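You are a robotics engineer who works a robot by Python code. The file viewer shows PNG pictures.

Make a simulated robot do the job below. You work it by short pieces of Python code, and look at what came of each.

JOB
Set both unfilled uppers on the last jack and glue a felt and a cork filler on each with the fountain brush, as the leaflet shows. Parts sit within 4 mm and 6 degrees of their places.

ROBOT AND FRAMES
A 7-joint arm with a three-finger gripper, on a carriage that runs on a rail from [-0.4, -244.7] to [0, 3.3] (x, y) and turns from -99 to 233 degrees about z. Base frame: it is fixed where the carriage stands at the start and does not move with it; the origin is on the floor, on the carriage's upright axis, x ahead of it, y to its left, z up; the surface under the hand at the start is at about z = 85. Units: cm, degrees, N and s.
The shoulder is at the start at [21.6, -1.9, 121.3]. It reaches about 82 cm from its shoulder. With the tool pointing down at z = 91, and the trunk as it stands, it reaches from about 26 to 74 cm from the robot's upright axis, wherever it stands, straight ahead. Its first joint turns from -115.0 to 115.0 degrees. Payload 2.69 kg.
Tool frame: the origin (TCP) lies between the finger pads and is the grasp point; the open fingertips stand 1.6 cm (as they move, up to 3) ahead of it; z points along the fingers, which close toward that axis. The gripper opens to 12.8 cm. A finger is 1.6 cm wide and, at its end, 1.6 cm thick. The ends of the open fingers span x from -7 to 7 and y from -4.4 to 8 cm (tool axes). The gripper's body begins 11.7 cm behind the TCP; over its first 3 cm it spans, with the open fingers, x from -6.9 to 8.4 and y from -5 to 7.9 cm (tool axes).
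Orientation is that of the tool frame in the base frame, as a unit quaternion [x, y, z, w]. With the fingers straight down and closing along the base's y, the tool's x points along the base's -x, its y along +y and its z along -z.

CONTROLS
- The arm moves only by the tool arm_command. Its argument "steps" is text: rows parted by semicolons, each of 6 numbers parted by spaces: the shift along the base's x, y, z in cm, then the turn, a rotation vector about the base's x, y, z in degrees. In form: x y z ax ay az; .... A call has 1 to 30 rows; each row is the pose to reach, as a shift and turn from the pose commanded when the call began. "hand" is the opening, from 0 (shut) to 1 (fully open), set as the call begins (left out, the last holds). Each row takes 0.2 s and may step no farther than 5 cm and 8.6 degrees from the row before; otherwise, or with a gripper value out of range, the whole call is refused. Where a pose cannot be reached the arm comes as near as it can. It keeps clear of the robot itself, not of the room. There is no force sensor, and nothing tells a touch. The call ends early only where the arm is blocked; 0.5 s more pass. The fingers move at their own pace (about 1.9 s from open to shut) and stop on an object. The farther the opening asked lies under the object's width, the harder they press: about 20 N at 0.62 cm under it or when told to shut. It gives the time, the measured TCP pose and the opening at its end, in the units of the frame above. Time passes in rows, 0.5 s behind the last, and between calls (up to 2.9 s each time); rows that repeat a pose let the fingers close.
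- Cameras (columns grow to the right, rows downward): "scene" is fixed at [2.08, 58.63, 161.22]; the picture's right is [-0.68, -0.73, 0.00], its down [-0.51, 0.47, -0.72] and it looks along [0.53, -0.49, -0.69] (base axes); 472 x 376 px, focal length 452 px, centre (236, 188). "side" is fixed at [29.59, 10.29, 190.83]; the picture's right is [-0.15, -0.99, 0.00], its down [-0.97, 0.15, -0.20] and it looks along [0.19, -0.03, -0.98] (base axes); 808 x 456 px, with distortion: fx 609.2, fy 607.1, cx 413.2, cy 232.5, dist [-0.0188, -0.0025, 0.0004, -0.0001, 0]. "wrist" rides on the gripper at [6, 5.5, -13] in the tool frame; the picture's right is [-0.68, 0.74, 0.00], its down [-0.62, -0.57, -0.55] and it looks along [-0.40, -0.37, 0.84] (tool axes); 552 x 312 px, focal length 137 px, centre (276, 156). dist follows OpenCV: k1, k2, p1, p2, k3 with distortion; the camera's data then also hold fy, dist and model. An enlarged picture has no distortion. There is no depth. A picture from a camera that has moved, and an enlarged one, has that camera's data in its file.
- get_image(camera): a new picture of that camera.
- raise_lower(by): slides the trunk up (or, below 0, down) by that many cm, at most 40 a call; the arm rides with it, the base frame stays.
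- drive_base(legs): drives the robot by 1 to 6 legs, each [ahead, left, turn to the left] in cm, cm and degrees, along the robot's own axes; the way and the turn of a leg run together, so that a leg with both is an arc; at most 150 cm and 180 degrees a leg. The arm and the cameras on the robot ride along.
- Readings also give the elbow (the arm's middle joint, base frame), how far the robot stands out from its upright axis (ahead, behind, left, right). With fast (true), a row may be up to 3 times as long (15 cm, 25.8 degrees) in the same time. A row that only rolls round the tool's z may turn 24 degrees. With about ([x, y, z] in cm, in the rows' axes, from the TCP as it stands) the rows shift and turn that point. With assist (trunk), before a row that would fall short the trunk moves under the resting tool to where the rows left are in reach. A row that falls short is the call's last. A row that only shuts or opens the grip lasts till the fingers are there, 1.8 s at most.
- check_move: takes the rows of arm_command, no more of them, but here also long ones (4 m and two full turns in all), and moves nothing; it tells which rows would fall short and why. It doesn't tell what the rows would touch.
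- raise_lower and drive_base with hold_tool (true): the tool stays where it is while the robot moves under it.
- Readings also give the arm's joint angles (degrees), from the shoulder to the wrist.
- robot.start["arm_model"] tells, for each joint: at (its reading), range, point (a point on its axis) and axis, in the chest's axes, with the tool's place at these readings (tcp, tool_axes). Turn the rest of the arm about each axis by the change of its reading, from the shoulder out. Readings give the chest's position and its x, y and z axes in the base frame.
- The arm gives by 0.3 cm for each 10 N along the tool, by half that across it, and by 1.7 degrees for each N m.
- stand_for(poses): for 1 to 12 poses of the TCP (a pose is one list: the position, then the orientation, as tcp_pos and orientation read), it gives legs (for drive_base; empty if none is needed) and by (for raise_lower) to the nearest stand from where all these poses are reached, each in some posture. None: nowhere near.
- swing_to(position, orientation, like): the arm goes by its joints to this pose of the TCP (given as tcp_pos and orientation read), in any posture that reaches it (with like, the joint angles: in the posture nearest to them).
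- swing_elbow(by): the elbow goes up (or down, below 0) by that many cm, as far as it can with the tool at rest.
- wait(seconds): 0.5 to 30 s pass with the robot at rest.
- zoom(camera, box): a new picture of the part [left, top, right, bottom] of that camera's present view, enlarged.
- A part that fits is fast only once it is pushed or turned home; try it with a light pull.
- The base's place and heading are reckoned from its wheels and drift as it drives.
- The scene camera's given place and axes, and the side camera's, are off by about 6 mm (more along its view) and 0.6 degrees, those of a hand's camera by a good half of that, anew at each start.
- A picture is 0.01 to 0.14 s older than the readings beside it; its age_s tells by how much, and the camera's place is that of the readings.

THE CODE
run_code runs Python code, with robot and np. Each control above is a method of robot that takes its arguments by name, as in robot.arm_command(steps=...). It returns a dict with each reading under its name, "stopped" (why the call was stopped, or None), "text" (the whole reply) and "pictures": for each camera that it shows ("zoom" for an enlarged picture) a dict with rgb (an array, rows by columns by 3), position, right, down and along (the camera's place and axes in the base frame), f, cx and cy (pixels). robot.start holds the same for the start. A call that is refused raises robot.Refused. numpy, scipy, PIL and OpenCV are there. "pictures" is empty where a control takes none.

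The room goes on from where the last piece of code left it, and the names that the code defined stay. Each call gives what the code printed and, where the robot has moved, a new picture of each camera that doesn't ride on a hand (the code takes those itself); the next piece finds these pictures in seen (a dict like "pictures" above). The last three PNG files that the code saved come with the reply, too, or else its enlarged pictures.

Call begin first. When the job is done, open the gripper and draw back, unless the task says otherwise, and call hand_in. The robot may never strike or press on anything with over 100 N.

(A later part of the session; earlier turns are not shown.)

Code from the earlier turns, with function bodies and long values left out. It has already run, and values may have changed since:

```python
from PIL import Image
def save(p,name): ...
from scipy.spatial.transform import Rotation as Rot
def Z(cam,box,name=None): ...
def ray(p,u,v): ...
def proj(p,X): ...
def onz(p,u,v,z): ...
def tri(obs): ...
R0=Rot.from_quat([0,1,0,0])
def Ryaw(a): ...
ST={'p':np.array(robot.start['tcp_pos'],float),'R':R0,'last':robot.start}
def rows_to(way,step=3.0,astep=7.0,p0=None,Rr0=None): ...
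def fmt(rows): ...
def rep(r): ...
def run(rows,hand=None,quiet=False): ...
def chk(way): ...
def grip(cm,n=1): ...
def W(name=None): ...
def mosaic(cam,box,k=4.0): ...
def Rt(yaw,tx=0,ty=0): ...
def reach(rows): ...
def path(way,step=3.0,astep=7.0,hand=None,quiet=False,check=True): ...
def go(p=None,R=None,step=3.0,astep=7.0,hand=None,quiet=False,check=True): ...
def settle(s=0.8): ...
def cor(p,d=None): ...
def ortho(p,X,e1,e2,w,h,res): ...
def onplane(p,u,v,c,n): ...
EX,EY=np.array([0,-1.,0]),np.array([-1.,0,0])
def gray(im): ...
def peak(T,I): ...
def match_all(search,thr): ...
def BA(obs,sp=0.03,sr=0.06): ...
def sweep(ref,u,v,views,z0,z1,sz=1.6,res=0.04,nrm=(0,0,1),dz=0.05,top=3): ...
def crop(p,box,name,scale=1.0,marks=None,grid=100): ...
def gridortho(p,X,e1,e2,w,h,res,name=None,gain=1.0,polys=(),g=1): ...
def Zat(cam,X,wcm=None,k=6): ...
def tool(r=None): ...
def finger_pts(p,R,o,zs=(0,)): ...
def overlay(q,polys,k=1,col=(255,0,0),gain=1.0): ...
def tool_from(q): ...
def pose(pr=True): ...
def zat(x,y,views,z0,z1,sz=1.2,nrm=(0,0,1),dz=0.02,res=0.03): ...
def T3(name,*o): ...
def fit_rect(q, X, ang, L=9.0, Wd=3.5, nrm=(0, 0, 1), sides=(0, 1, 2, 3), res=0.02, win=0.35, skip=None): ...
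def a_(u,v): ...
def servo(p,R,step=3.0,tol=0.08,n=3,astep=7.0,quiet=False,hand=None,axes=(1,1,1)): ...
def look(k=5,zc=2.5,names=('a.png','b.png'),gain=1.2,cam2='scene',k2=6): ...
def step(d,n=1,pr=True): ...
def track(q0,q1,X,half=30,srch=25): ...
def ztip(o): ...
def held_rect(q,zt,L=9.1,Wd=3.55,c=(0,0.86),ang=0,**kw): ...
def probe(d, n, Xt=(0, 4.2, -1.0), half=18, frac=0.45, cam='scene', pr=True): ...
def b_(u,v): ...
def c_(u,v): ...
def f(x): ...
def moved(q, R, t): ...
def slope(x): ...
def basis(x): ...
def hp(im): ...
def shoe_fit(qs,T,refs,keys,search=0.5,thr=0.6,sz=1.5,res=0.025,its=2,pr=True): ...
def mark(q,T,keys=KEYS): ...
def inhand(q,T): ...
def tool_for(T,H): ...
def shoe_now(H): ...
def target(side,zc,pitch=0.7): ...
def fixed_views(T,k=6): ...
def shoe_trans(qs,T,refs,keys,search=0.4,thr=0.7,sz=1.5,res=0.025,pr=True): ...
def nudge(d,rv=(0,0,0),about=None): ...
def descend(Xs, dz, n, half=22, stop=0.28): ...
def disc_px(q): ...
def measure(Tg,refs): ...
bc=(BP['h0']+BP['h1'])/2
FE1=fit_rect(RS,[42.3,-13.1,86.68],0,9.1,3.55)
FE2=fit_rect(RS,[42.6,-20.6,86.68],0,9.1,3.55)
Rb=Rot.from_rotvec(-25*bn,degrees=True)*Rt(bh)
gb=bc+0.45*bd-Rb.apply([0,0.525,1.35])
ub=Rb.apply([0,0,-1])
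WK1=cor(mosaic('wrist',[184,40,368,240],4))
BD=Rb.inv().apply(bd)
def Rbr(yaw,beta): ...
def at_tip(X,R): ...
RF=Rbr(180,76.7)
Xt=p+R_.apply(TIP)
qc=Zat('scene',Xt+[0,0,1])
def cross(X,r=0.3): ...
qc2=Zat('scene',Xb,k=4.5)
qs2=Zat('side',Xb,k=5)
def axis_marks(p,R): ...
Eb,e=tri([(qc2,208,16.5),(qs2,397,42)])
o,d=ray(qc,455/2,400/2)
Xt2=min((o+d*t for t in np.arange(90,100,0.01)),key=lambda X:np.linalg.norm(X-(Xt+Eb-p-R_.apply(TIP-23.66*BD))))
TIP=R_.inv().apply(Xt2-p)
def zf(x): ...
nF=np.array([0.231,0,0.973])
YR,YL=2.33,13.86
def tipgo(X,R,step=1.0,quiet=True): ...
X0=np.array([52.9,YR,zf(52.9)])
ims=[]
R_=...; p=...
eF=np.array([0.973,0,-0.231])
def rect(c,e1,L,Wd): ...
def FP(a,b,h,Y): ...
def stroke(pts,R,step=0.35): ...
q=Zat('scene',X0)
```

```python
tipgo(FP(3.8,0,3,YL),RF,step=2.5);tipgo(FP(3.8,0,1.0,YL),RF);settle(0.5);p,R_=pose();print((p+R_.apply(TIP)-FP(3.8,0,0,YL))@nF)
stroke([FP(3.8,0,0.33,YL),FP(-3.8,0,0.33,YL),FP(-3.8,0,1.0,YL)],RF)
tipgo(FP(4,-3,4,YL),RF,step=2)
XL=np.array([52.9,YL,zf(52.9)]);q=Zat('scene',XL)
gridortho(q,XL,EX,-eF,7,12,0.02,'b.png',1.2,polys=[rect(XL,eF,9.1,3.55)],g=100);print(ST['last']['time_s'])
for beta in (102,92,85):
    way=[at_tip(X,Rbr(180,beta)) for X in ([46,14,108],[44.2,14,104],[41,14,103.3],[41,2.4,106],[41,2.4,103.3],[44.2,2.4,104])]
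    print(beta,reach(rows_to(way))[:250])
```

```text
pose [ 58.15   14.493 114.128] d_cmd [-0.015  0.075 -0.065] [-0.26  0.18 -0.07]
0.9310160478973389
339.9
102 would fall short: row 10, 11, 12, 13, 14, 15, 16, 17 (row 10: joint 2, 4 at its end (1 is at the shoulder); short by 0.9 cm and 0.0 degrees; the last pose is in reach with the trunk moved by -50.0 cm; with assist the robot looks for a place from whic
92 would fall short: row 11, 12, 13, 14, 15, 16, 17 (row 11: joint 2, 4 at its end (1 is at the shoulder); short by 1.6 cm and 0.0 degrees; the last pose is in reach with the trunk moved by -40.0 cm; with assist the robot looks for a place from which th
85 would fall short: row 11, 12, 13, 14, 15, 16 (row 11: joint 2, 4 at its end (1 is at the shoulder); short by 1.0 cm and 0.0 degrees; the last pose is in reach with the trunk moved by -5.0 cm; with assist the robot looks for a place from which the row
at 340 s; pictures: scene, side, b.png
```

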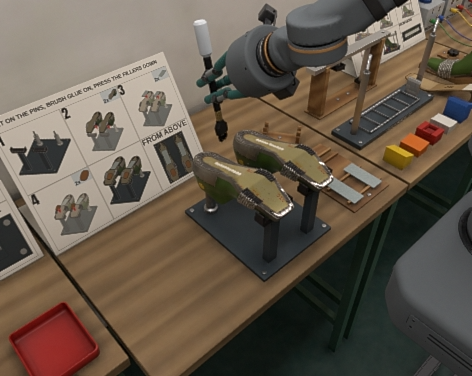

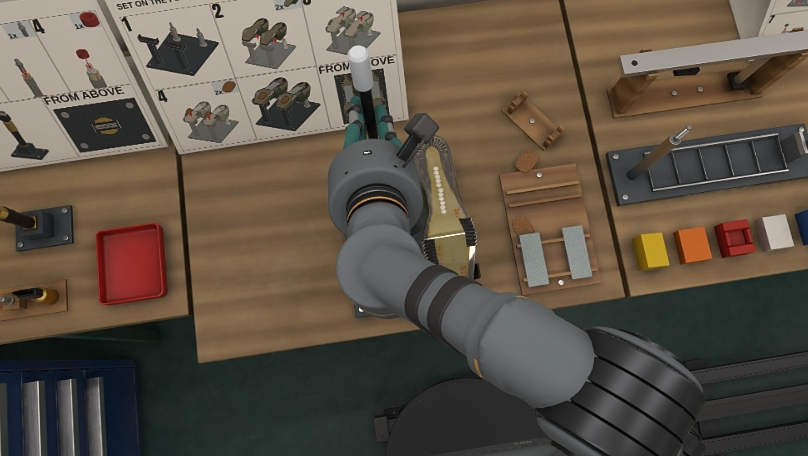

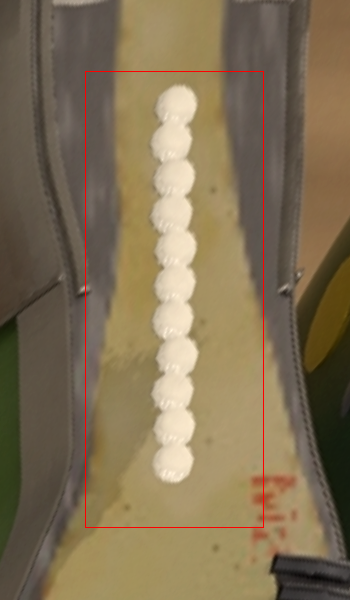

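```python
RC=Rbr(0,77.5);aC=np.radians(12.5);eC=np.array([np.cos(aC),0,np.sin(aC)]);nC=np.array([-np.sin(aC),0,np.cos(aC)])
def CP(a,b,h,Y): return np.array([42.55,Y,103.43])+a*eC+np.array([0,b,0])+h*nC
way=[at_tip([55,8,110],RF),([52,4,119],Rbr(162,25)),([52,4,119],Rbr(90,25)),([48,10,119],Rbr(10,25)),at_tip(CP(0,0,5,YL),RC)]
print(reach(rows_to(way+[at_tip(CP(a,0,0,Y),RC) for a,Y in ((-2,YL),(2,YL),(2,YR),(-2,YR))])))
path(way,step=3.5,astep=8)
tipgo(CP(0,0,1.2,YL),RC,step=1.5);ims=[];XC=CP(0,0,0,YL)
for h in [0.8,0.55,0.35]:
    tipgo(CP(0,0,h,YL),RC);p,R_=pose(False);print(h,(p+R_.apply(TIP)-XC)@nC,p+R_.apply(TIP)-XC)
    q=Zat('scene',XC+[0,0,1]);ims.append(overlay(q,[],1,gain=1.3)[60:330,100:400])
Image.fromarray(np.hstack(ims)).save('a.png')
```

```text
every row is in reach
Traceback (most recent call last):
  File "code74", line 6, in <module>
    path(way,step=3.5,astep=8)
    ~~~~^^^^^^^^^^^^^^^^^^^^^^
  File "code12", line 10, in path
    if 'every row is in reach' not in t: raise RuntimeError(t)
                                         ^^^^^^^^^^^^^^^^^^^^^
RuntimeError: would fall short: row 20 (row 20: joint 6 at its end (1 is at the shoulder); short by 0.3 cm and 2.0 degrees; the last pose is in reach with the trunk moved by 5.0 cm; with assist the robot looks for a place from which the rows are in reach)
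at 340 s; pictures: scene, side
```

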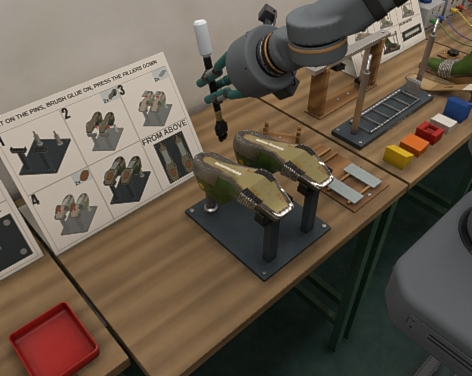

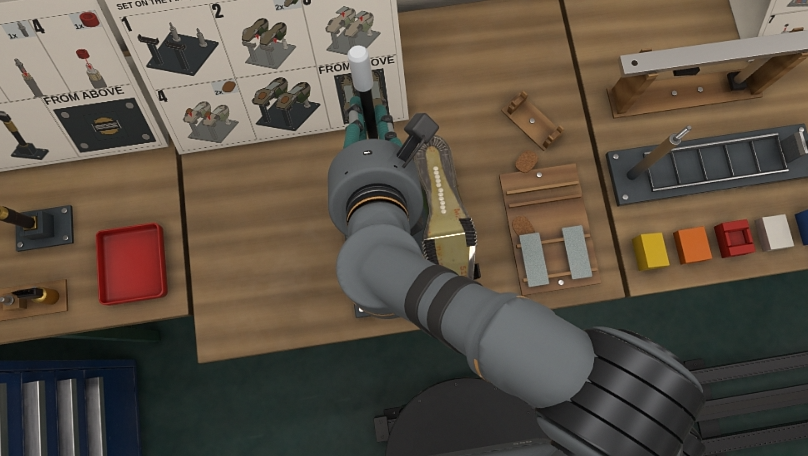

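```python
r=robot.raise_lower(by=8);ST['last']=r;ST['p']=ST['p']+[0,0,8];rep(r);pose()
RC=Rbr(0,73)
way=[([52,4,121],Rbr(162,25)),([52,4,120],Rbr(90,25)),([48,10,119],Rbr(10,25)),at_tip(CP(0,0,4,YL),RC)]
print(reach(rows_to(way+[at_tip(CP(a,0,0,Y),RC) for a,Y in ((-2,YL),(2,YL),(2,YR),(-2,YR))])))
path(way,step=3.5,astep=8)
tipgo(CP(0,0,1.2,YL),RC,step=1.5);ims=[];XC=CP(0,0,0,YL)
for h in [0.8,0.55,0.35]:
    tipgo(CP(0,0,h,YL),RC);p,R_=pose(False);print(h,(p+R_.apply(TIP)-XC)@nC,p+R_.apply(TIP)-XC)
    q=Zat('scene',XC+[0,0,1]);ims.append(overlay(q,[],1,gain=1.3)[60:330,100:400])
Image.fromarray(np.hstack(ims)).save('a.png')
```

```text
t 341.4 tcp [ 59.05  11.52 125.1 ] err [-0.002  0.102  0.034] rerr [-0.21  0.   -0.1 ] open 2.41 J [53.9, -102.0, 18.8, 111.7, -88.5, 42.9, -82.3] stop None
pose [ 59.054  11.42  125.052] d_cmd [ 0.002  0.002 -0.014] [-0.17  0.05 -0.02]
every row is in reach
t 348.7 tcp [ 39.4   13.52 119.15] err [-0.193  0.098  0.177] rerr [-0.05  0.16 -0.1 ] open 2.41 J [16.3, -40.8, 42.0, 82.2, -25.7, 125.3, -23.5] stop None
0.8 0.800038946813378 [-0.04  -0.008  0.811]
0.55 0.5393614723084378 [-0.008 -0.003  0.551]
0.35 0.5069673016491892 [ 0.014 -0.052  0.522]
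at 351 s; pictures: scene, side, a.png
```

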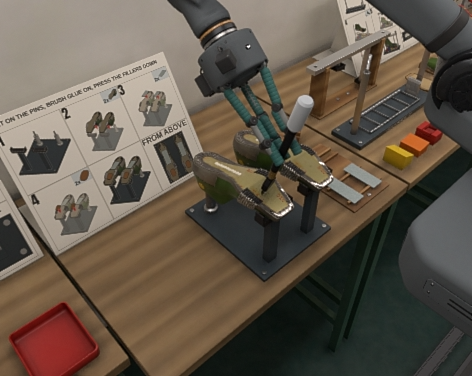

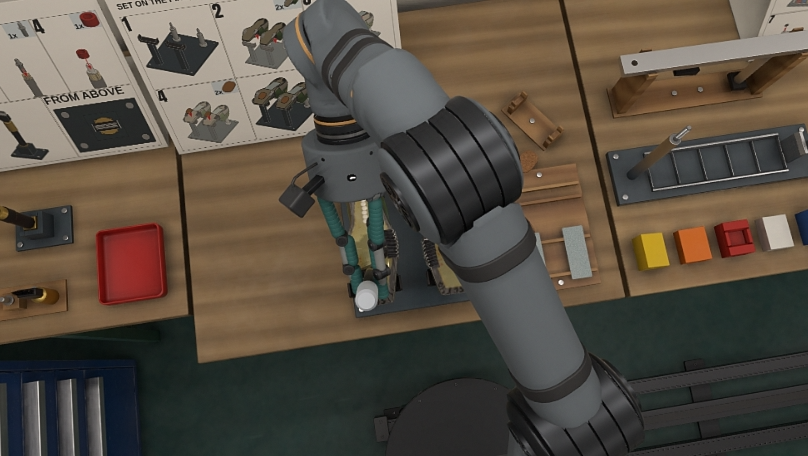

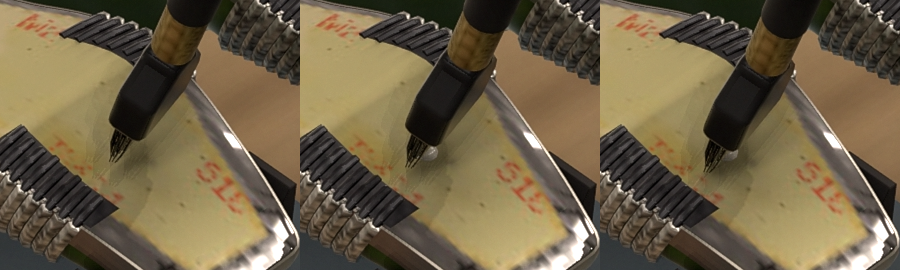

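```python
stroke([CP(0,0,0.9,YL),CP(1.55,0,0.9,YL),CP(1.55,0,0.53,YL),CP(-1.6,0,0.53,YL),CP(-1.6,0,1.2,YL)],RC)
tipgo(CP(0,-5,3,YL),RC,step=2.5);tipgo(CP(1.55,0,2,YR),RC,step=2.5)
def oval(c,e1,L=4.66,Wd=3.2):
    t=np.radians(np.arange(0,361,10));return [c+e1*L/2*np.sign(np.cos(a))*abs(np.cos(a))**0.7+np.array([0,Wd/2*np.sign(np.sin(a))*abs(np.sin(a))**0.7,0]) for a in t]
q=Zat('scene',XC)
gridortho(q,XC,EX,-eC,8,9,0.02,'b.png',1.2,polys=[oval(XC,eC)],g=100);print(ST['last']['time_s'])
```

```text
357.9
at 358 s; pictures: scene, side, b.png
```

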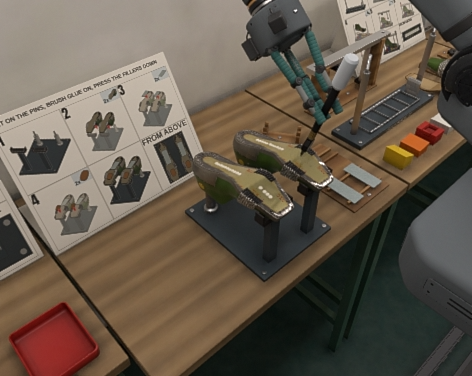

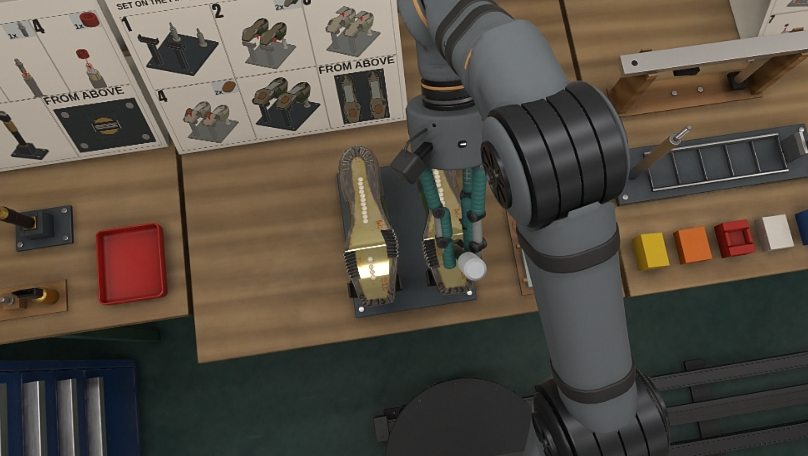

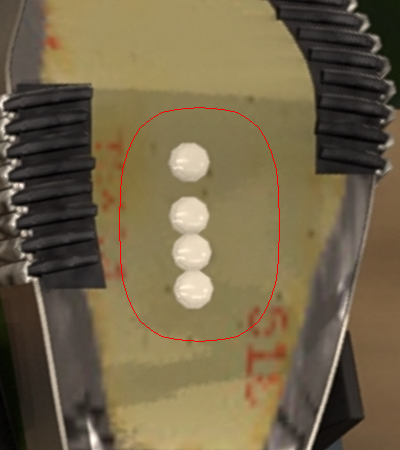

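```python
def lane(P,a0,a1,b,Y,h,lift=0.6): return [P(a0,b,h+lift,Y),P(a0,b,h,Y),P(a0,b,h-0.001,Y),P(a1,b,h,Y),P(a1,b,h-0.001,Y),P(a1,b,h+lift,Y)]
tipgo(CP(1.6,-0.2,1.2,YR),RC)
stroke(lane(CP,1.6,-1.65,-0.2,YR,0.52)+lane(CP,-1.25,1.15,0.65,YR,0.52)+lane(CP,1.15,-1.25,-1.05,YR,0.52),RC,step=0.4)
tipgo(CP(0,5,3,YR),RC,step=2.5);tipgo(CP(1.15,-0.95,1.3,YL),RC,step=2.5)
XCR=CP(0,0,0,YR);q=Zat('scene',XCR);a=gridortho(q,XCR,EX,-eC,8,9,0.02,None,1.2,polys=[oval(XCR,eC)],g=100)
stroke(lane(CP,1.15,-1.25,-0.95,YL,0.52)+lane(CP,-1.2,1.1,0.78,YL,0.52),RC,step=0.4)
tipgo(CP(0,-8,4,YL),RC,step=2.5)
q=Zat('scene',XC);b=gridortho(q,XC,EX,-eC,8,9,0.02,None,1.2,polys=[oval(XC,eC)],g=100)
Image.fromarray(np.hstack([np.array(b),np.array(a)])).save('b.png');print(ST['last']['time_s'])
```

```text
379.4
at 379 s; pictures: scene, side, b.png
```

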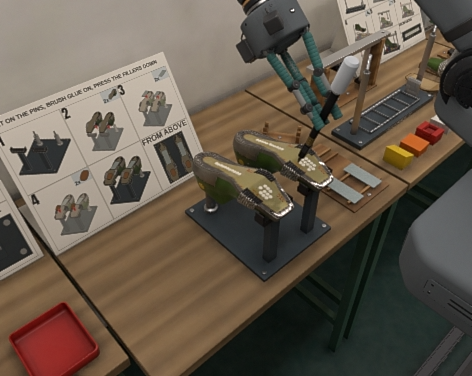

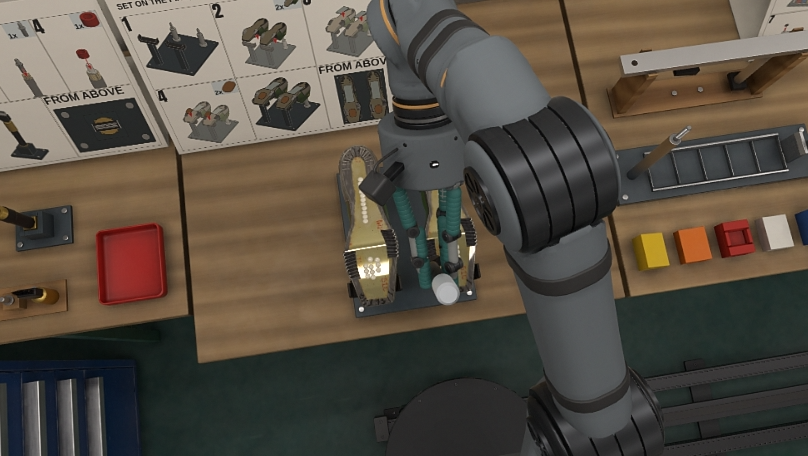

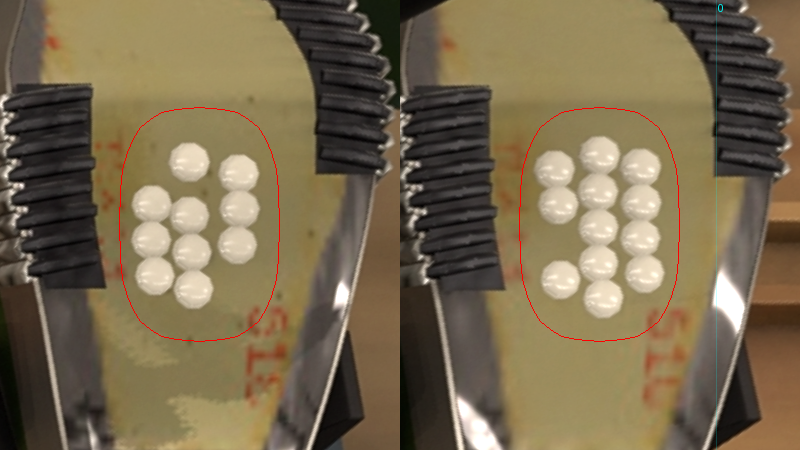

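```python
way=[([48,8,119],Rbr(10,25)),([52,4,120],Rbr(90,25)),([52,4,120],Rbr(162,25)),at_tip(FP(3.8,1,4,YR),RF)]
t=reach(rows_to(way+[at_tip(FP(a,0,0,Y),RF) for a,Y in ((4,YR),(-4,YR),(-4,YL),(4,YL))]));print(t)
assert 'every' in t
path(way,step=3.5,astep=8);tipgo(FP(3.8,-1,1.0,YR),RF,step=1.5);settle(0.5);p,R_=pose();print((p+R_.apply(TIP)-FP(3.8,-1,0,YR))@nF)
stroke(lane(FP,3.8,-3.8,-0.98,YR,0.33)+lane(FP,-3.8,3.8,0.98,YR,0.33),RF,step=0.45)
tipgo(FP(3.8,5,3,YR),RF,step=2.5);tipgo(FP(3.8,-1,1.5,YL),RF,step=2.5)
q=Zat('scene',X0);a=gridortho(q,X0,EX,-eF,7,12,0.02,None,1.2,polys=[rect(X0,eF,9.1,3.55)],g=100)
stroke(lane(FP,3.8,-3.8,-0.98,YL,0.33)+lane(FP,-3.8,3.8,0.98,YL,0.33),RF,step=0.45)
tipgo(FP(4,-3,6,YL),RF,step=2.5)
q=Zat('scene',XL);b=gridortho(q,XL,EX,-eF,7,12,0.02,None,1.2,polys=[rect(XL,eF,9.1,3.55)],g=100)
Image.fromarray(np.hstack([np.array(b),np.array(a)])).save('b.png');print(ST['last']['time_s'])
```

```text
every row is in reach
t 387.5 tcp [ 58.77   3.8  117.36] err [-0.088 -0.088  0.248] rerr [-0.  0.  0.] open 2.41 J [85.7, -119.2, 33.2, 109.8, -117.2, 31.8, -54.5] stop None
pose [ 58.128   1.879 114.34 ] d_cmd [-0.036 -0.009  0.147] [ 0.15 -0.1  -0.14]
1.1354082692073286
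415.6
at 416 s; pictures: scene, side, b.png
```

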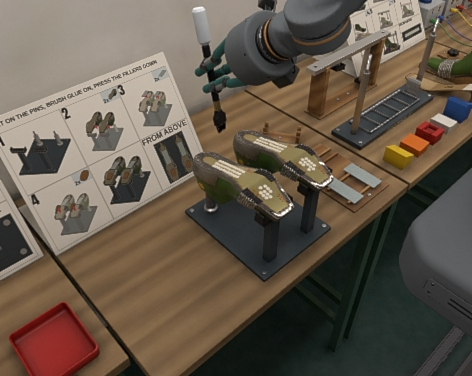

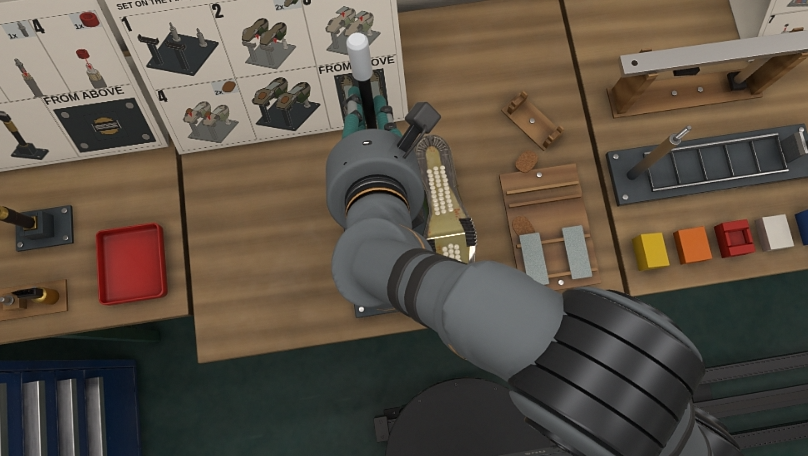

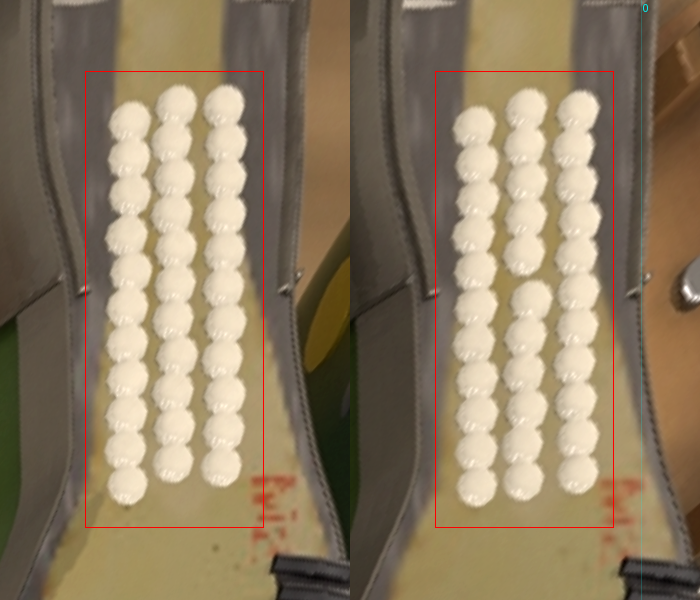

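```python
way=[([54,4,120],Rbr(162,25)),([54,-4,118],Rbr(100,25)),([57,-12,113],Rbr(35,15)),(gb+[-2,0,10],Rb),(gb+[0,0,3],Rb)]
path(way,step=3.5,astep=8);settle(0.5);pose()
WK2=cor(mosaic('wrist',[184,40,368,240],4))
Image.fromarray(np.hstack([overlay(WK1,[],gain=1.5),overlay(WK2,[],gain=1.5)])).resize((1104,600)).save('a.png')
```

```text
t 422.8 tcp [ 67.   -18.78  92.94] err [-0.093 -0.039 -0.084] rerr [ 0.03  0.06 -0.01] open 2.41 J [53.3, -36.2, 69.3, 77.2, 41.7, 30.3, -103.6] stop None
pose [ 67.12  -18.749  93.102] d_cmd [ 0.027 -0.008  0.079] [ 0.08  0.02 -0.09]
at 423 s; pictures: scene, side, a.png
```

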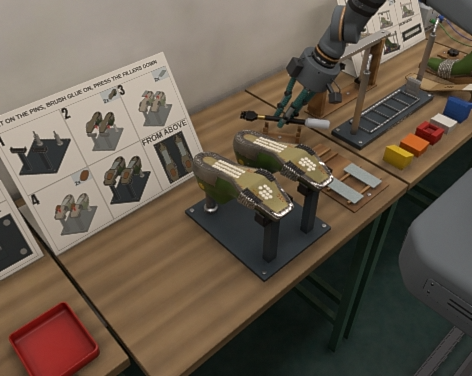

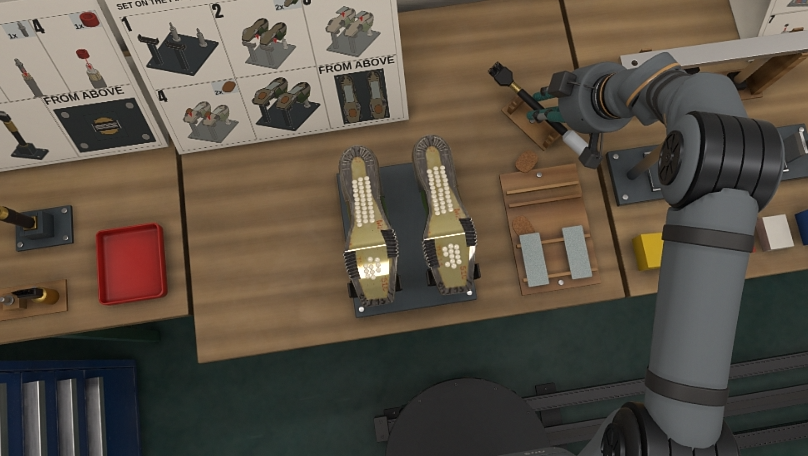

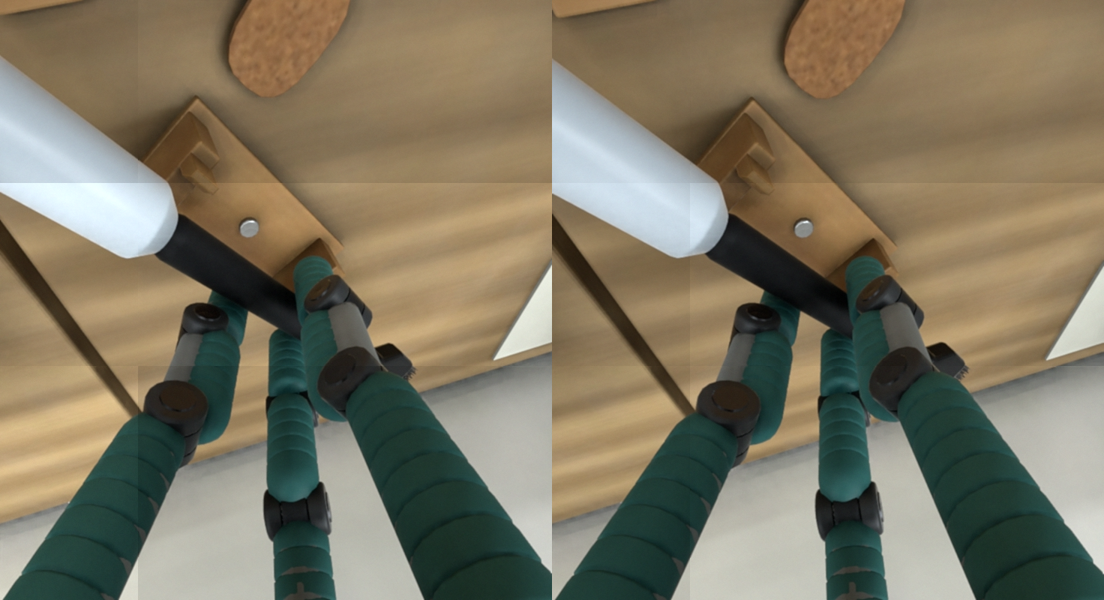

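```python
go(gb+[0,0,0.05],Rb,step=0.6);grip(3.7)
path([(gb+4*ub,Rb)],step=1.2);save(Zat('scene',bc,k=4),'a.png')
path([(gb+10*ub,Rb),([48,-16,106],Rt(0))],step=3.5,hand=6.5/12.8)
r=robot.raise_lower(by=-8);ST['last']=r;ST['p']=ST['p']-[0,0,8];rep(r)
def pick_felt(c,ang):
    R=Rt(ang);g=np.array([c[0],c[1],0])-R.apply([0,0.9,0])+[0,0,89.46]
    go(g+[0,0,2.5],R,step=3,quiet=True);go(g+[0,0,0.5],R,step=1,quiet=True)
    p,R_=pose();q=Zat('wrist',p+R_.apply([0,0,2.5]),k=4);f=held_rect(q,2.78+0.5);print('pre',f)
    return g,R
g,R=pick_felt(FE1[0],FE1[1])
print(probe([0,0,-0.17],5))
```

```text
t 424.8 tcp [ 67.   -18.8   90.08] err [-0.093 -0.059  0.006] rerr [0.11 0.17 0.05] open 2.41 J [53.5, -36.3, 74.4, 73.4, 44.0, 29.3, -105.7] stop None
t 425.4 tcp [ 67.01 -18.82  90.08] err [-0.083 -0.079  0.006] rerr [ 0.05  0.06 -0.12] open 3.68 J [53.5, -36.3, 74.4, 73.3, 44.0, 29.4, -105.7] stop None
t 426.6 tcp [ 65.6  -19.81  93.72] err [-0.113 -0.092  0.071] rerr [-0.06  0.03 -0.14] open 3.68 J [56.4, -38.2, 67.5, 79.6, 42.7, 30.2, -105.7] stop None
t 428.9 tcp [ 47.95 -16.16 106.13] err [-0.05 -0.16  0.13] rerr [ 0.11 -0.34  0.11] open 6.48 J [34.3, -20.2, 26.4, 126.1, -7.8, 31.6, -22.6] stop None
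t 430.4 tcp [ 48.   -16.09  98.1 ] err [ 0.   -0.09  0.1 ] rerr [ 0.11 -0.11  0.23] open 6.48 J [35.3, -21.7, 26.5, 125.6, -8.1, 32.2, -22.2] stop None
pose [ 42.436 -14.023  90.003] d_cmd [ 0.121 -0.079  0.043] [ 0.   -0.03 -0.1 ]
pre (array([-0.075,  1.05 , -3.28 ]), np.float64(0.18), np.float64(9.18), np.float64(3.59), 74, 0.004)
  cmd [ 42.315 -13.943  89.79 ] followed 0.05 of 0.17 side 0.018 1.0
(True, np.float64(0.12009844867329533))
at 433 s; pictures: scene, side, a.png
```

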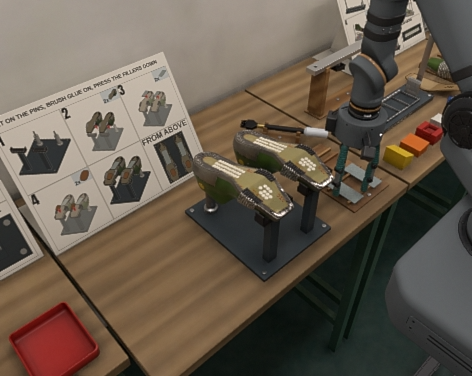

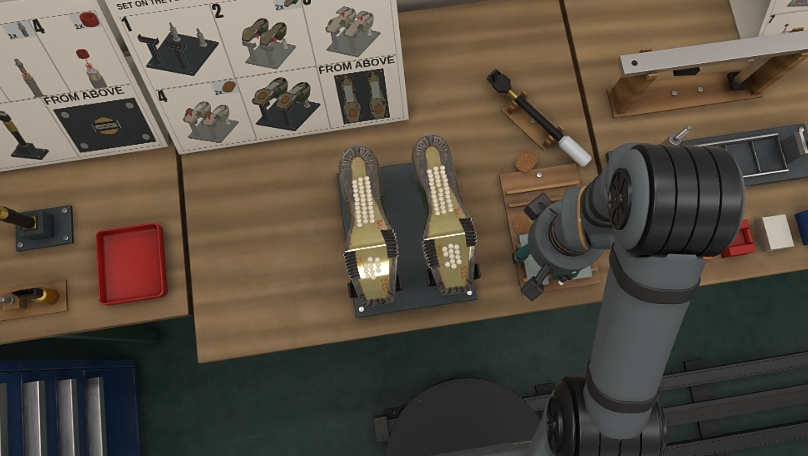

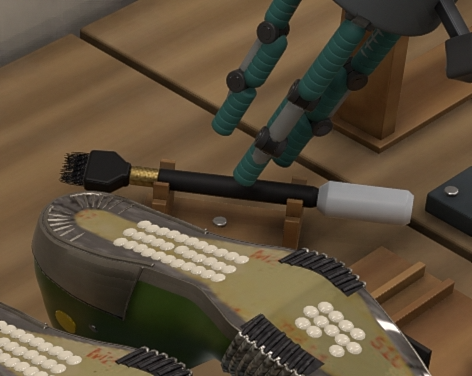

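```python
step([0,0.08,89.44-ST['p'][2]],2);grip(4.85)
step([0,0,1.0],2);print(ST['last']['opening'])
qw,qc=look(k=4);HF=held_rect(qw,2.78);print(HF)
```

```text
pose [ 42.43  -14.042  89.522] d_cmd [ 0.115 -0.178  0.082] [-0.12 -0.01 -0.21]
t 434.3 tcp [ 42.36 -13.96  89.69] err [ 0.045 -0.097  0.25 ] rerr [ 0.   -0.    0.11] open 5.33 J [37.2, -26.5, 38.6, 141.2, 2.2, 0.3, -12.9] stop None
pose [ 42.381 -13.986  90.434] d_cmd [ 0.066 -0.123 -0.006] [ 0.07 -0.01  0.  ]
5.33
(array([-0.066,  0.954, -2.78 ]), np.float64(-0.43), np.float64(9.09), np.float64(3.57), 65, 0.003)
at 435 s; pictures: scene, side, a.png
```

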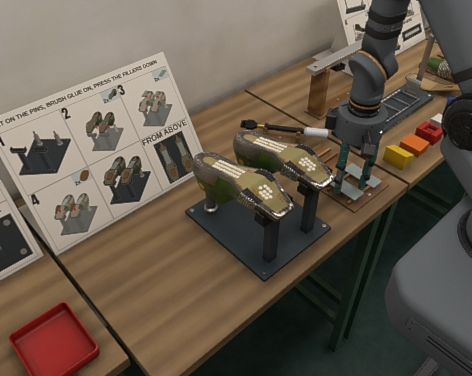

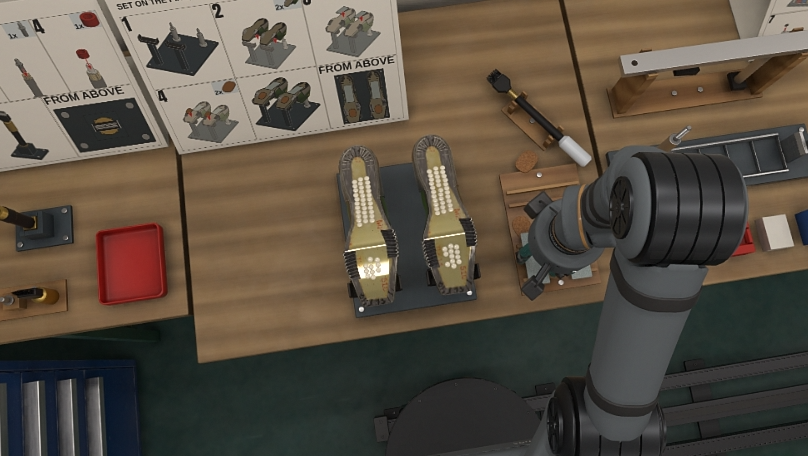

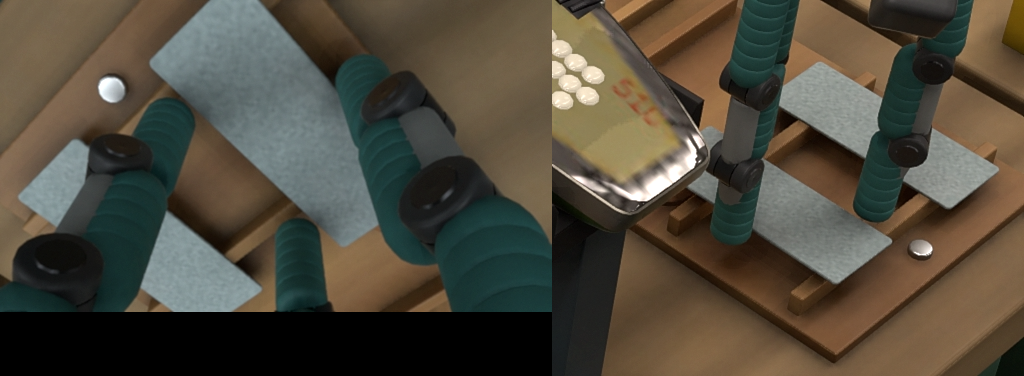

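```python
TF={'R':np.array([52.9,2.33,zf(52.9)]),'L':np.array([52.91,13.87,zf(52.91)])}
def felt_pose(side,HF,h,th=0.17):
    R=Rot.from_euler('y',13.3,degrees=True)*Rt(-HF[1]);c=HF[0]*[-1,1,-1]
    return TF[side]+(h+th)*nF-R.apply(c),R
def felt_check(side,h,th=0.17):
    X=TF[side]+(h+th)*nF;out=[]
    for cam in ('scene','side'):
        q=Zat(cam,X);f=fit_rect(q,X,0,9.1,3.55,nrm=nF);out.append((q,f));print(cam,f[0]-X,f[1:])
    return out
pf,Rf=felt_pose('R',HF,0.8)
path([(ST['p']+[1,0,6],ST['R']),([48,-12,111],Rt(0)),(pf+5*nF,Rf)],step=3.5);go(pf,Rf,step=1.2);settle(0.5);p,R_=pose()
o=felt_check('R',0.8)
qw=Zat('wrist',p+R_.apply([0,0,2.5]),k=4);print(held_rect(qw,2.78))
Image.fromarray(overlay(o[0][0],[rect(TF['R']+0.97*nF,eF,9.1,3.55)],2)).save('a.png')
```

```text
t 438.2 tcp [ 54.94   1.27 110.81] err [-0.05  -0.107 -0.037] rerr [-0.29  0.02 -0.05] open 5.33 J [13.9, -21.1, 30.2, 81.3, -28.5, 98.1, -23.4] stop None
t 439.7 tcp [ 53.74   1.27 105.98] err [-0.095 -0.107 -0.002] rerr [-0.16 -0.33  0.05] open 5.33 J [15.3, -23.3, 31.2, 91.8, -22.0, 82.9, -17.0] stop None
pose [ 53.866   1.096 105.924] d_cmd [ 0.031 -0.281 -0.058] [-0.11 -0.29 -0.04]
scene [ 0.113 -0.203 -0.027] (np.float64(-0.34), np.float64(9.19), np.float64(3.68), 80, 0.019)
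side [ 0.036 -0.162 -0.008] (np.float64(0.1), np.float64(9.14), np.float64(3.57), 87, 0.005)
(array([-0.083,  0.949, -2.78 ]), np.float64(-0.04), np.float64(9.09), np.float64(3.56), 63, 0.004)
at 440 s; pictures: scene, side, a.png
```

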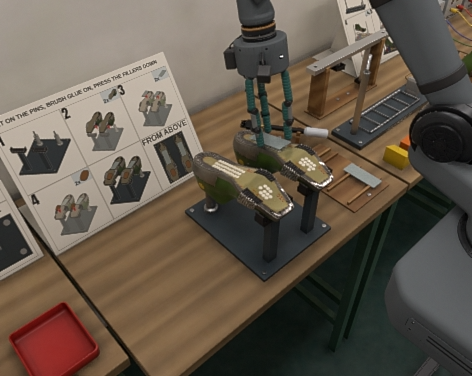

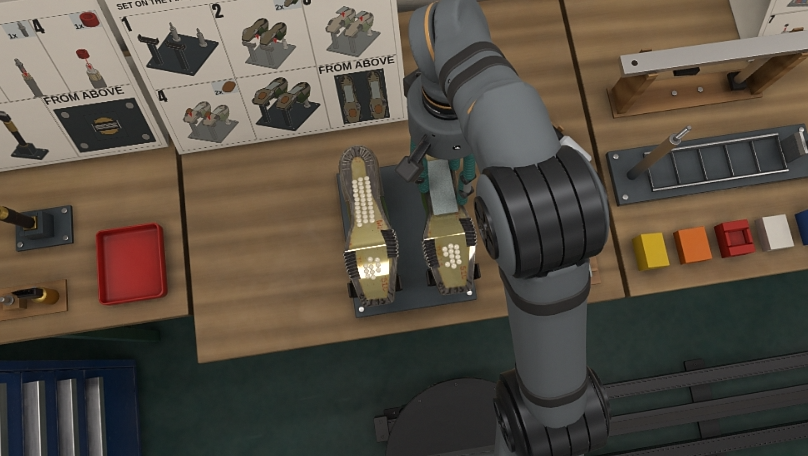

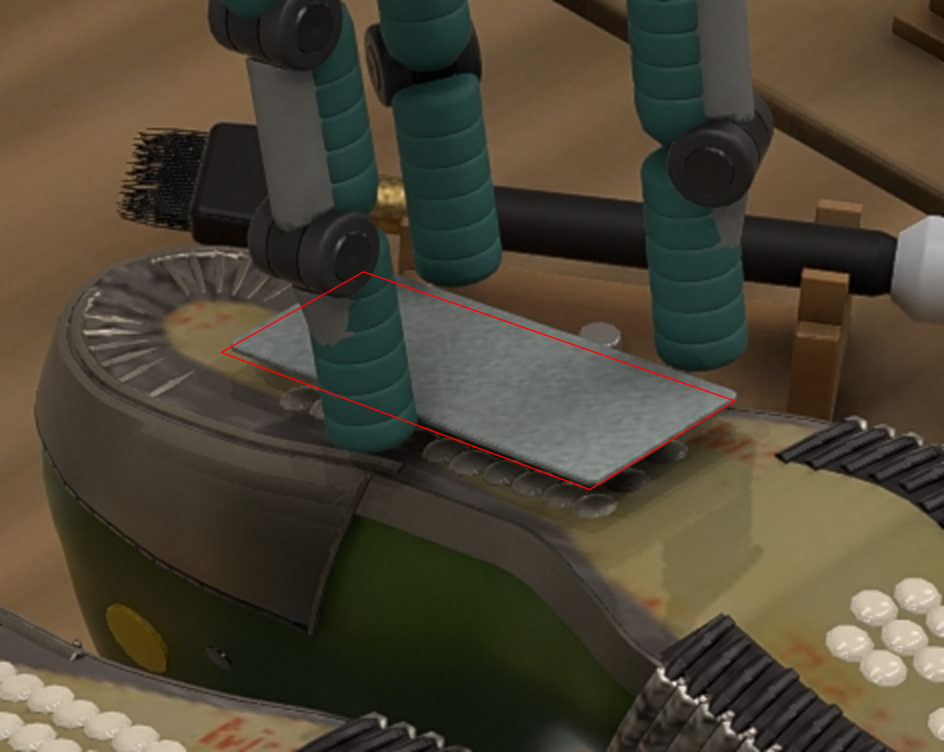

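```python
def probe2(d,n,Xt=(0,4.2,-1.0),half=18,cam='scene',lag=0.22,pr=True):
    p,R=pose(False);Xk=p+R.apply(Xt);q0=Zat(cam,Xk);d=np.array(d,float);L=np.linalg.norm(d)
    z=(Xk-q0['position'])@q0['along'];e=(proj(q0,Xk+d)-proj(q0,Xk))*z/q0['f']
    for i in range(n):
        step(d,pr=False);q1=Zat(cam,Xk);m,sc=track(q0,q1,Xk,half,srch=40);got=(m@e)/(e@e)*L
        if pr: print('  cmd %.2f followed %.2f side %.2f (%.2f)'%((i+1)*L,got,float(m[0]*e[1]-m[1]*e[0])/np.linalg.norm(e),sc))
        if (i+1)*L-got>lag: return True,(i+1)*L-got
    return False,(i+1)*L-got
step(np.array([-0.05,0.17,0])-0.3*nF)
print(probe2(-0.2*nF,6))
o=felt_check('R',0.0);print(ST['last']['opening'],ST['last']['time_s'])
Image.fromarray(overlay(o[0][0],[rect(TF['R']+0.17*nF,eF,9.1,3.55)],2)).save('a.png')
```

```text
pose [ 53.801   1.426 105.695] d_cmd [ 0.085 -0.121  0.004] [-0.15 -0.24 -0.06]
  cmd 0.20 followed 0.14 side -0.04 (0.97)
  cmd 0.40 followed 0.33 side -0.07 (0.95)
  cmd 0.60 followed 0.48 side 0.00 (0.95)
  cmd 0.80 followed 0.48 side 0.00 (0.95)
(True, np.float64(0.32031384846806865))
scene [ 0.072 -0.036 -0.017] (np.float64(-0.27), np.float64(9.15), np.float64(3.59), 77, 0.011)
side [ 0.036 -0.007 -0.009] (np.float64(0.07), np.float64(9.11), np.float64(3.56), 85, 0.006)
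5.33 442.8
at 443 s; pictures: scene, side, a.png
```

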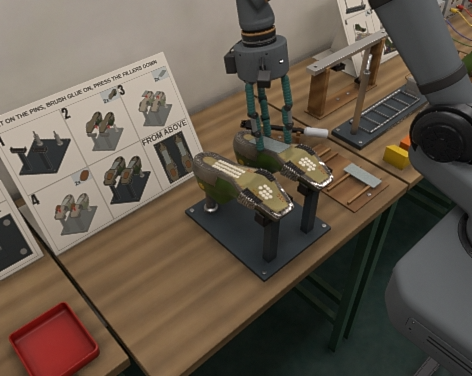

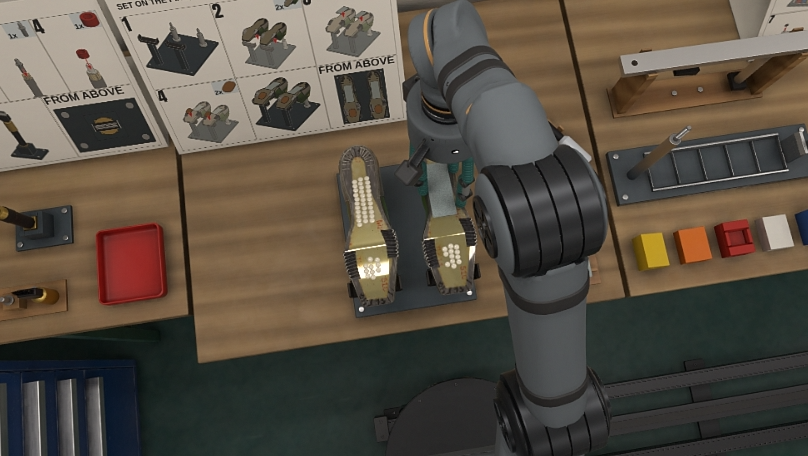

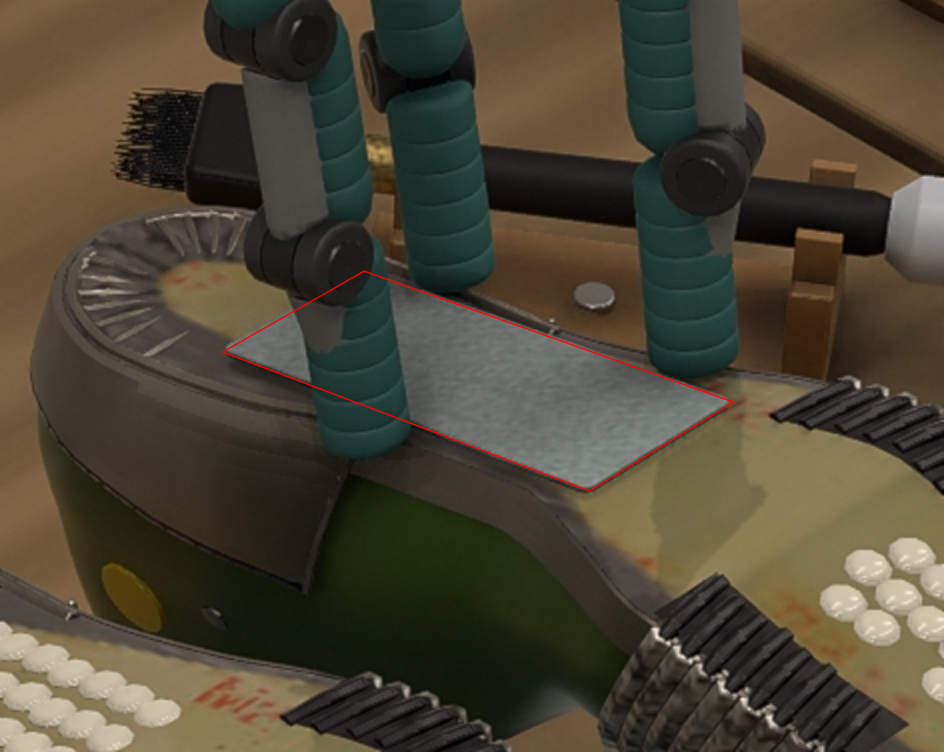

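```python
def press(C,e,n,R,spots,depth=0.55,hold=2.0,cmd_off=np.zeros(3)):
    # C: centre of the filler's top face
    for a in spots:
        T=C+a*e-R.apply([0,0.2,ztip(0.25)])+cmd_off
        run(rows_to([(T+0.7*n,R)],2.0,5)+rows_to([(T-depth*n,R)],0.35,5,T+0.7*n,R)+[(T-depth*n,R)]*int(hold/0.2),quiet=True)
        pm,Rm=pose(False);print('  press at',a,'give %.2f'%((pm-ST['p'])@n),'tip above top %.2f'%((pm+Rm.apply([0,0.2,ztip(0.25)])-C)@n))
        run(rows_to([(T+0.7*n,R)],0.7,5),quiet=True)
step(0.27*nF,pr=False);grip(6.3);step(1.6*nF,2,pr=False);grip(0)
Rp=Rot.from_euler('y',13.3,degrees=True)*R0
press(TF['R']+0.17*nF,eF,nF,Rp,[0,-2.9,2.9],cmd_off=np.array([0,0.15,0]))
go(ST['p']+5*nF,step=2.5,quiet=True);print(ST['last']['time_s'])
o=felt_check('R',0.0)
Image.fromarray(overlay(o[0][0],[],2)).save('a.png')
```

```text
t 444.3 tcp [ 53.54   1.46 105.29] err [-0.053 -0.087  0.115] rerr [ 0.17 -0.09 -0.1 ] open 6.3 J [15.4, -23.6, 31.8, 93.1, -21.0, 80.8, -16.3] stop None
t 446.5 tcp [ 54.01   1.43 106.83] err [ 0.047 -0.117  0.098] rerr [ 0.17 -0.09 -0.1 ] open 0.25 J [14.9, -22.8, 31.0, 90.2, -22.7, 85.4, -18.0] stop None
  press at 0 give 0.50 tip above top -0.05
  press at -2.9 give 0.56 tip above top 0.01
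  press at 2.9 give 0.61 tip above top 0.06
459.9
scene [ 0.079 -0.035 -0.019] (np.float64(-0.11), np.float64(9.16), np.float64(3.59), 90, 0.007)
side [ 0.036 -0.013 -0.009] (np.float64(-0.04), np.float64(9.11), np.float64(3.55), 88, 0.004)
at 460 s; pictures: scene, side, a.png
```

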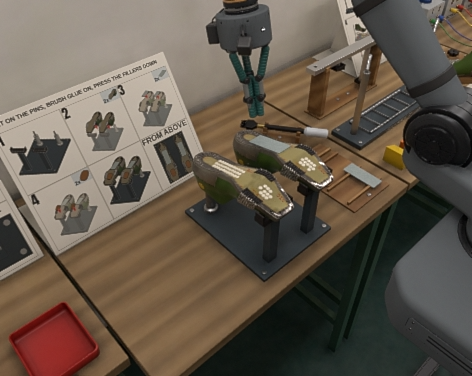

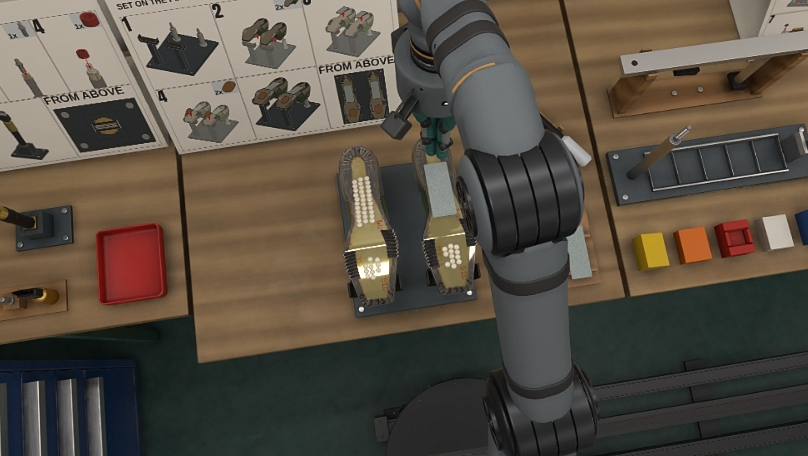

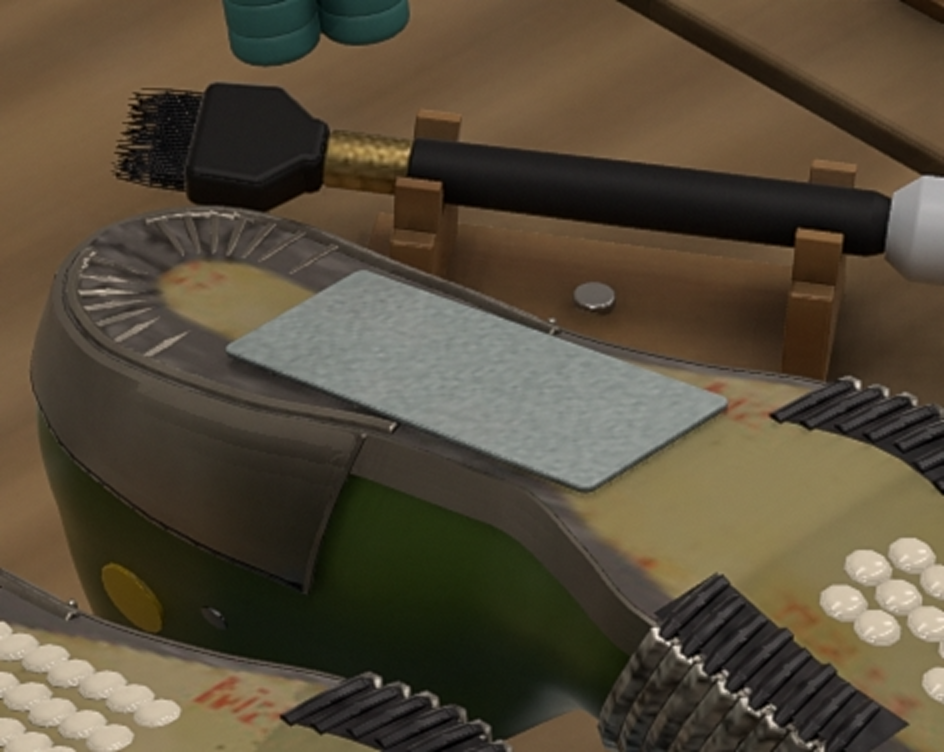

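```python
ST['p']=ST['p']+[0.04,-0.12,0]
path([([50,-14,111],Rt(0)),([43,-21,98],Rt(0))],step=3.5,hand=6.5/12.8)
g,R=pick_felt(FE2[0],FE2[1])
step([0,0,89.44-ST['p'][2]],2);grip(4.85)
step([0,0,1.0],2);print(ST['last']['opening'])
qw,qc=look(k=4,names=('b.png',));HF=held_rect(qw,2.78);print(HF)
assert abs(HF[2]-9.1)<0.08 and abs(ST['last']['opening']-5.33)<0.15
pf,Rf=felt_pose('L',HF,0.8)
path([(ST['p']+[1,0,6],ST['R']),([48,-14,112],Rt(0)),(pf+6*nF,Rf)],step=3.5);go(pf,Rf,step=1.2);settle(0.5);p,R_=pose()
o=felt_check('L',0.8)
qw=Zat('wrist',p+R_.apply([0,0,2.5]),k=4);print(held_rect(qw,2.78))
Image.fromarray(overlay(o[0][0],[rect(TF['L']+0.97*nF,eF,9.1,3.55)],2)).save('a.png')
```

```text
t 462.5 tcp [ 42.96 -21.07  98.  ] err [-0.04 -0.07  0.  ] rerr [0.34 0.11 0.34] open 6.51 J [43.2, -21.0, 22.5, 131.5, -7.2, 30.3, -30.6] stop None
pose [ 42.537 -21.479  90.065] d_cmd [0.097 0.064 0.105] [0.14 0.11 0.02]
pre (array([-0.024,  0.971, -3.28 ]), np.float64(-0.29), np.float64(9.1), np.float64(3.55), 75, 0.004)
pose [ 42.567 -21.512  89.577] d_cmd [0.127 0.031 0.137] [ 0.19  0.14 -0.02]
t 465.6 tcp [ 42.35 -21.64  89.52] err [-0.09  -0.097  0.08 ] rerr [0.   0.34 0.07] open 5.32 J [43.5, -20.2, 39.4, 133.4, -2.4, 8.5, -24.7] stop None
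pose [ 42.457 -21.518  90.463] d_cmd [0.017 0.026 0.023] [0.04 0.13 0.05]
5.32
(array([-0.052,  0.89 , -2.78 ]), np.float64(0.3), np.float64(9.1), np.float64(3.54), 67, 0.005)
t 470.1 tcp [ 55.12  12.77 111.88] err [-0.085 -0.209  0.056] rerr [0.06 0.14 0.18] open 5.32 J [1.7, -20.1, 33.5, 72.8, -28.7, 104.5, -15.0] stop None
t 471.7 tcp [ 53.71  12.97 106.03] err [-0.109 -0.009  0.044] rerr [-0.06  0.14  0.19] open 5.32 J [3.5, -23.4, 34.5, 85.9, -20.3, 86.0, -7.0] stop None
pose [ 53.959  12.891 106.108] d_cmd [ 0.139 -0.089  0.122] [-0.02 -0.01  0.16]
scene [-0.103 -0.141  0.024] (np.float64(0.08), np.float64(8.75), np.float64(3.62), 74, 0.01)
side [-0.053 -0.027  0.012] (np.float64(0.58), np.float64(8.86), np.float64(3.49), 86, 0.009)
(array([-0.047,  0.886, -2.78 ]), np.float64(0.2), np.float64(9.1), np.float64(3.53), 67, 0.004)
at 472 s; pictures: scene, side, b.png, a.png
```

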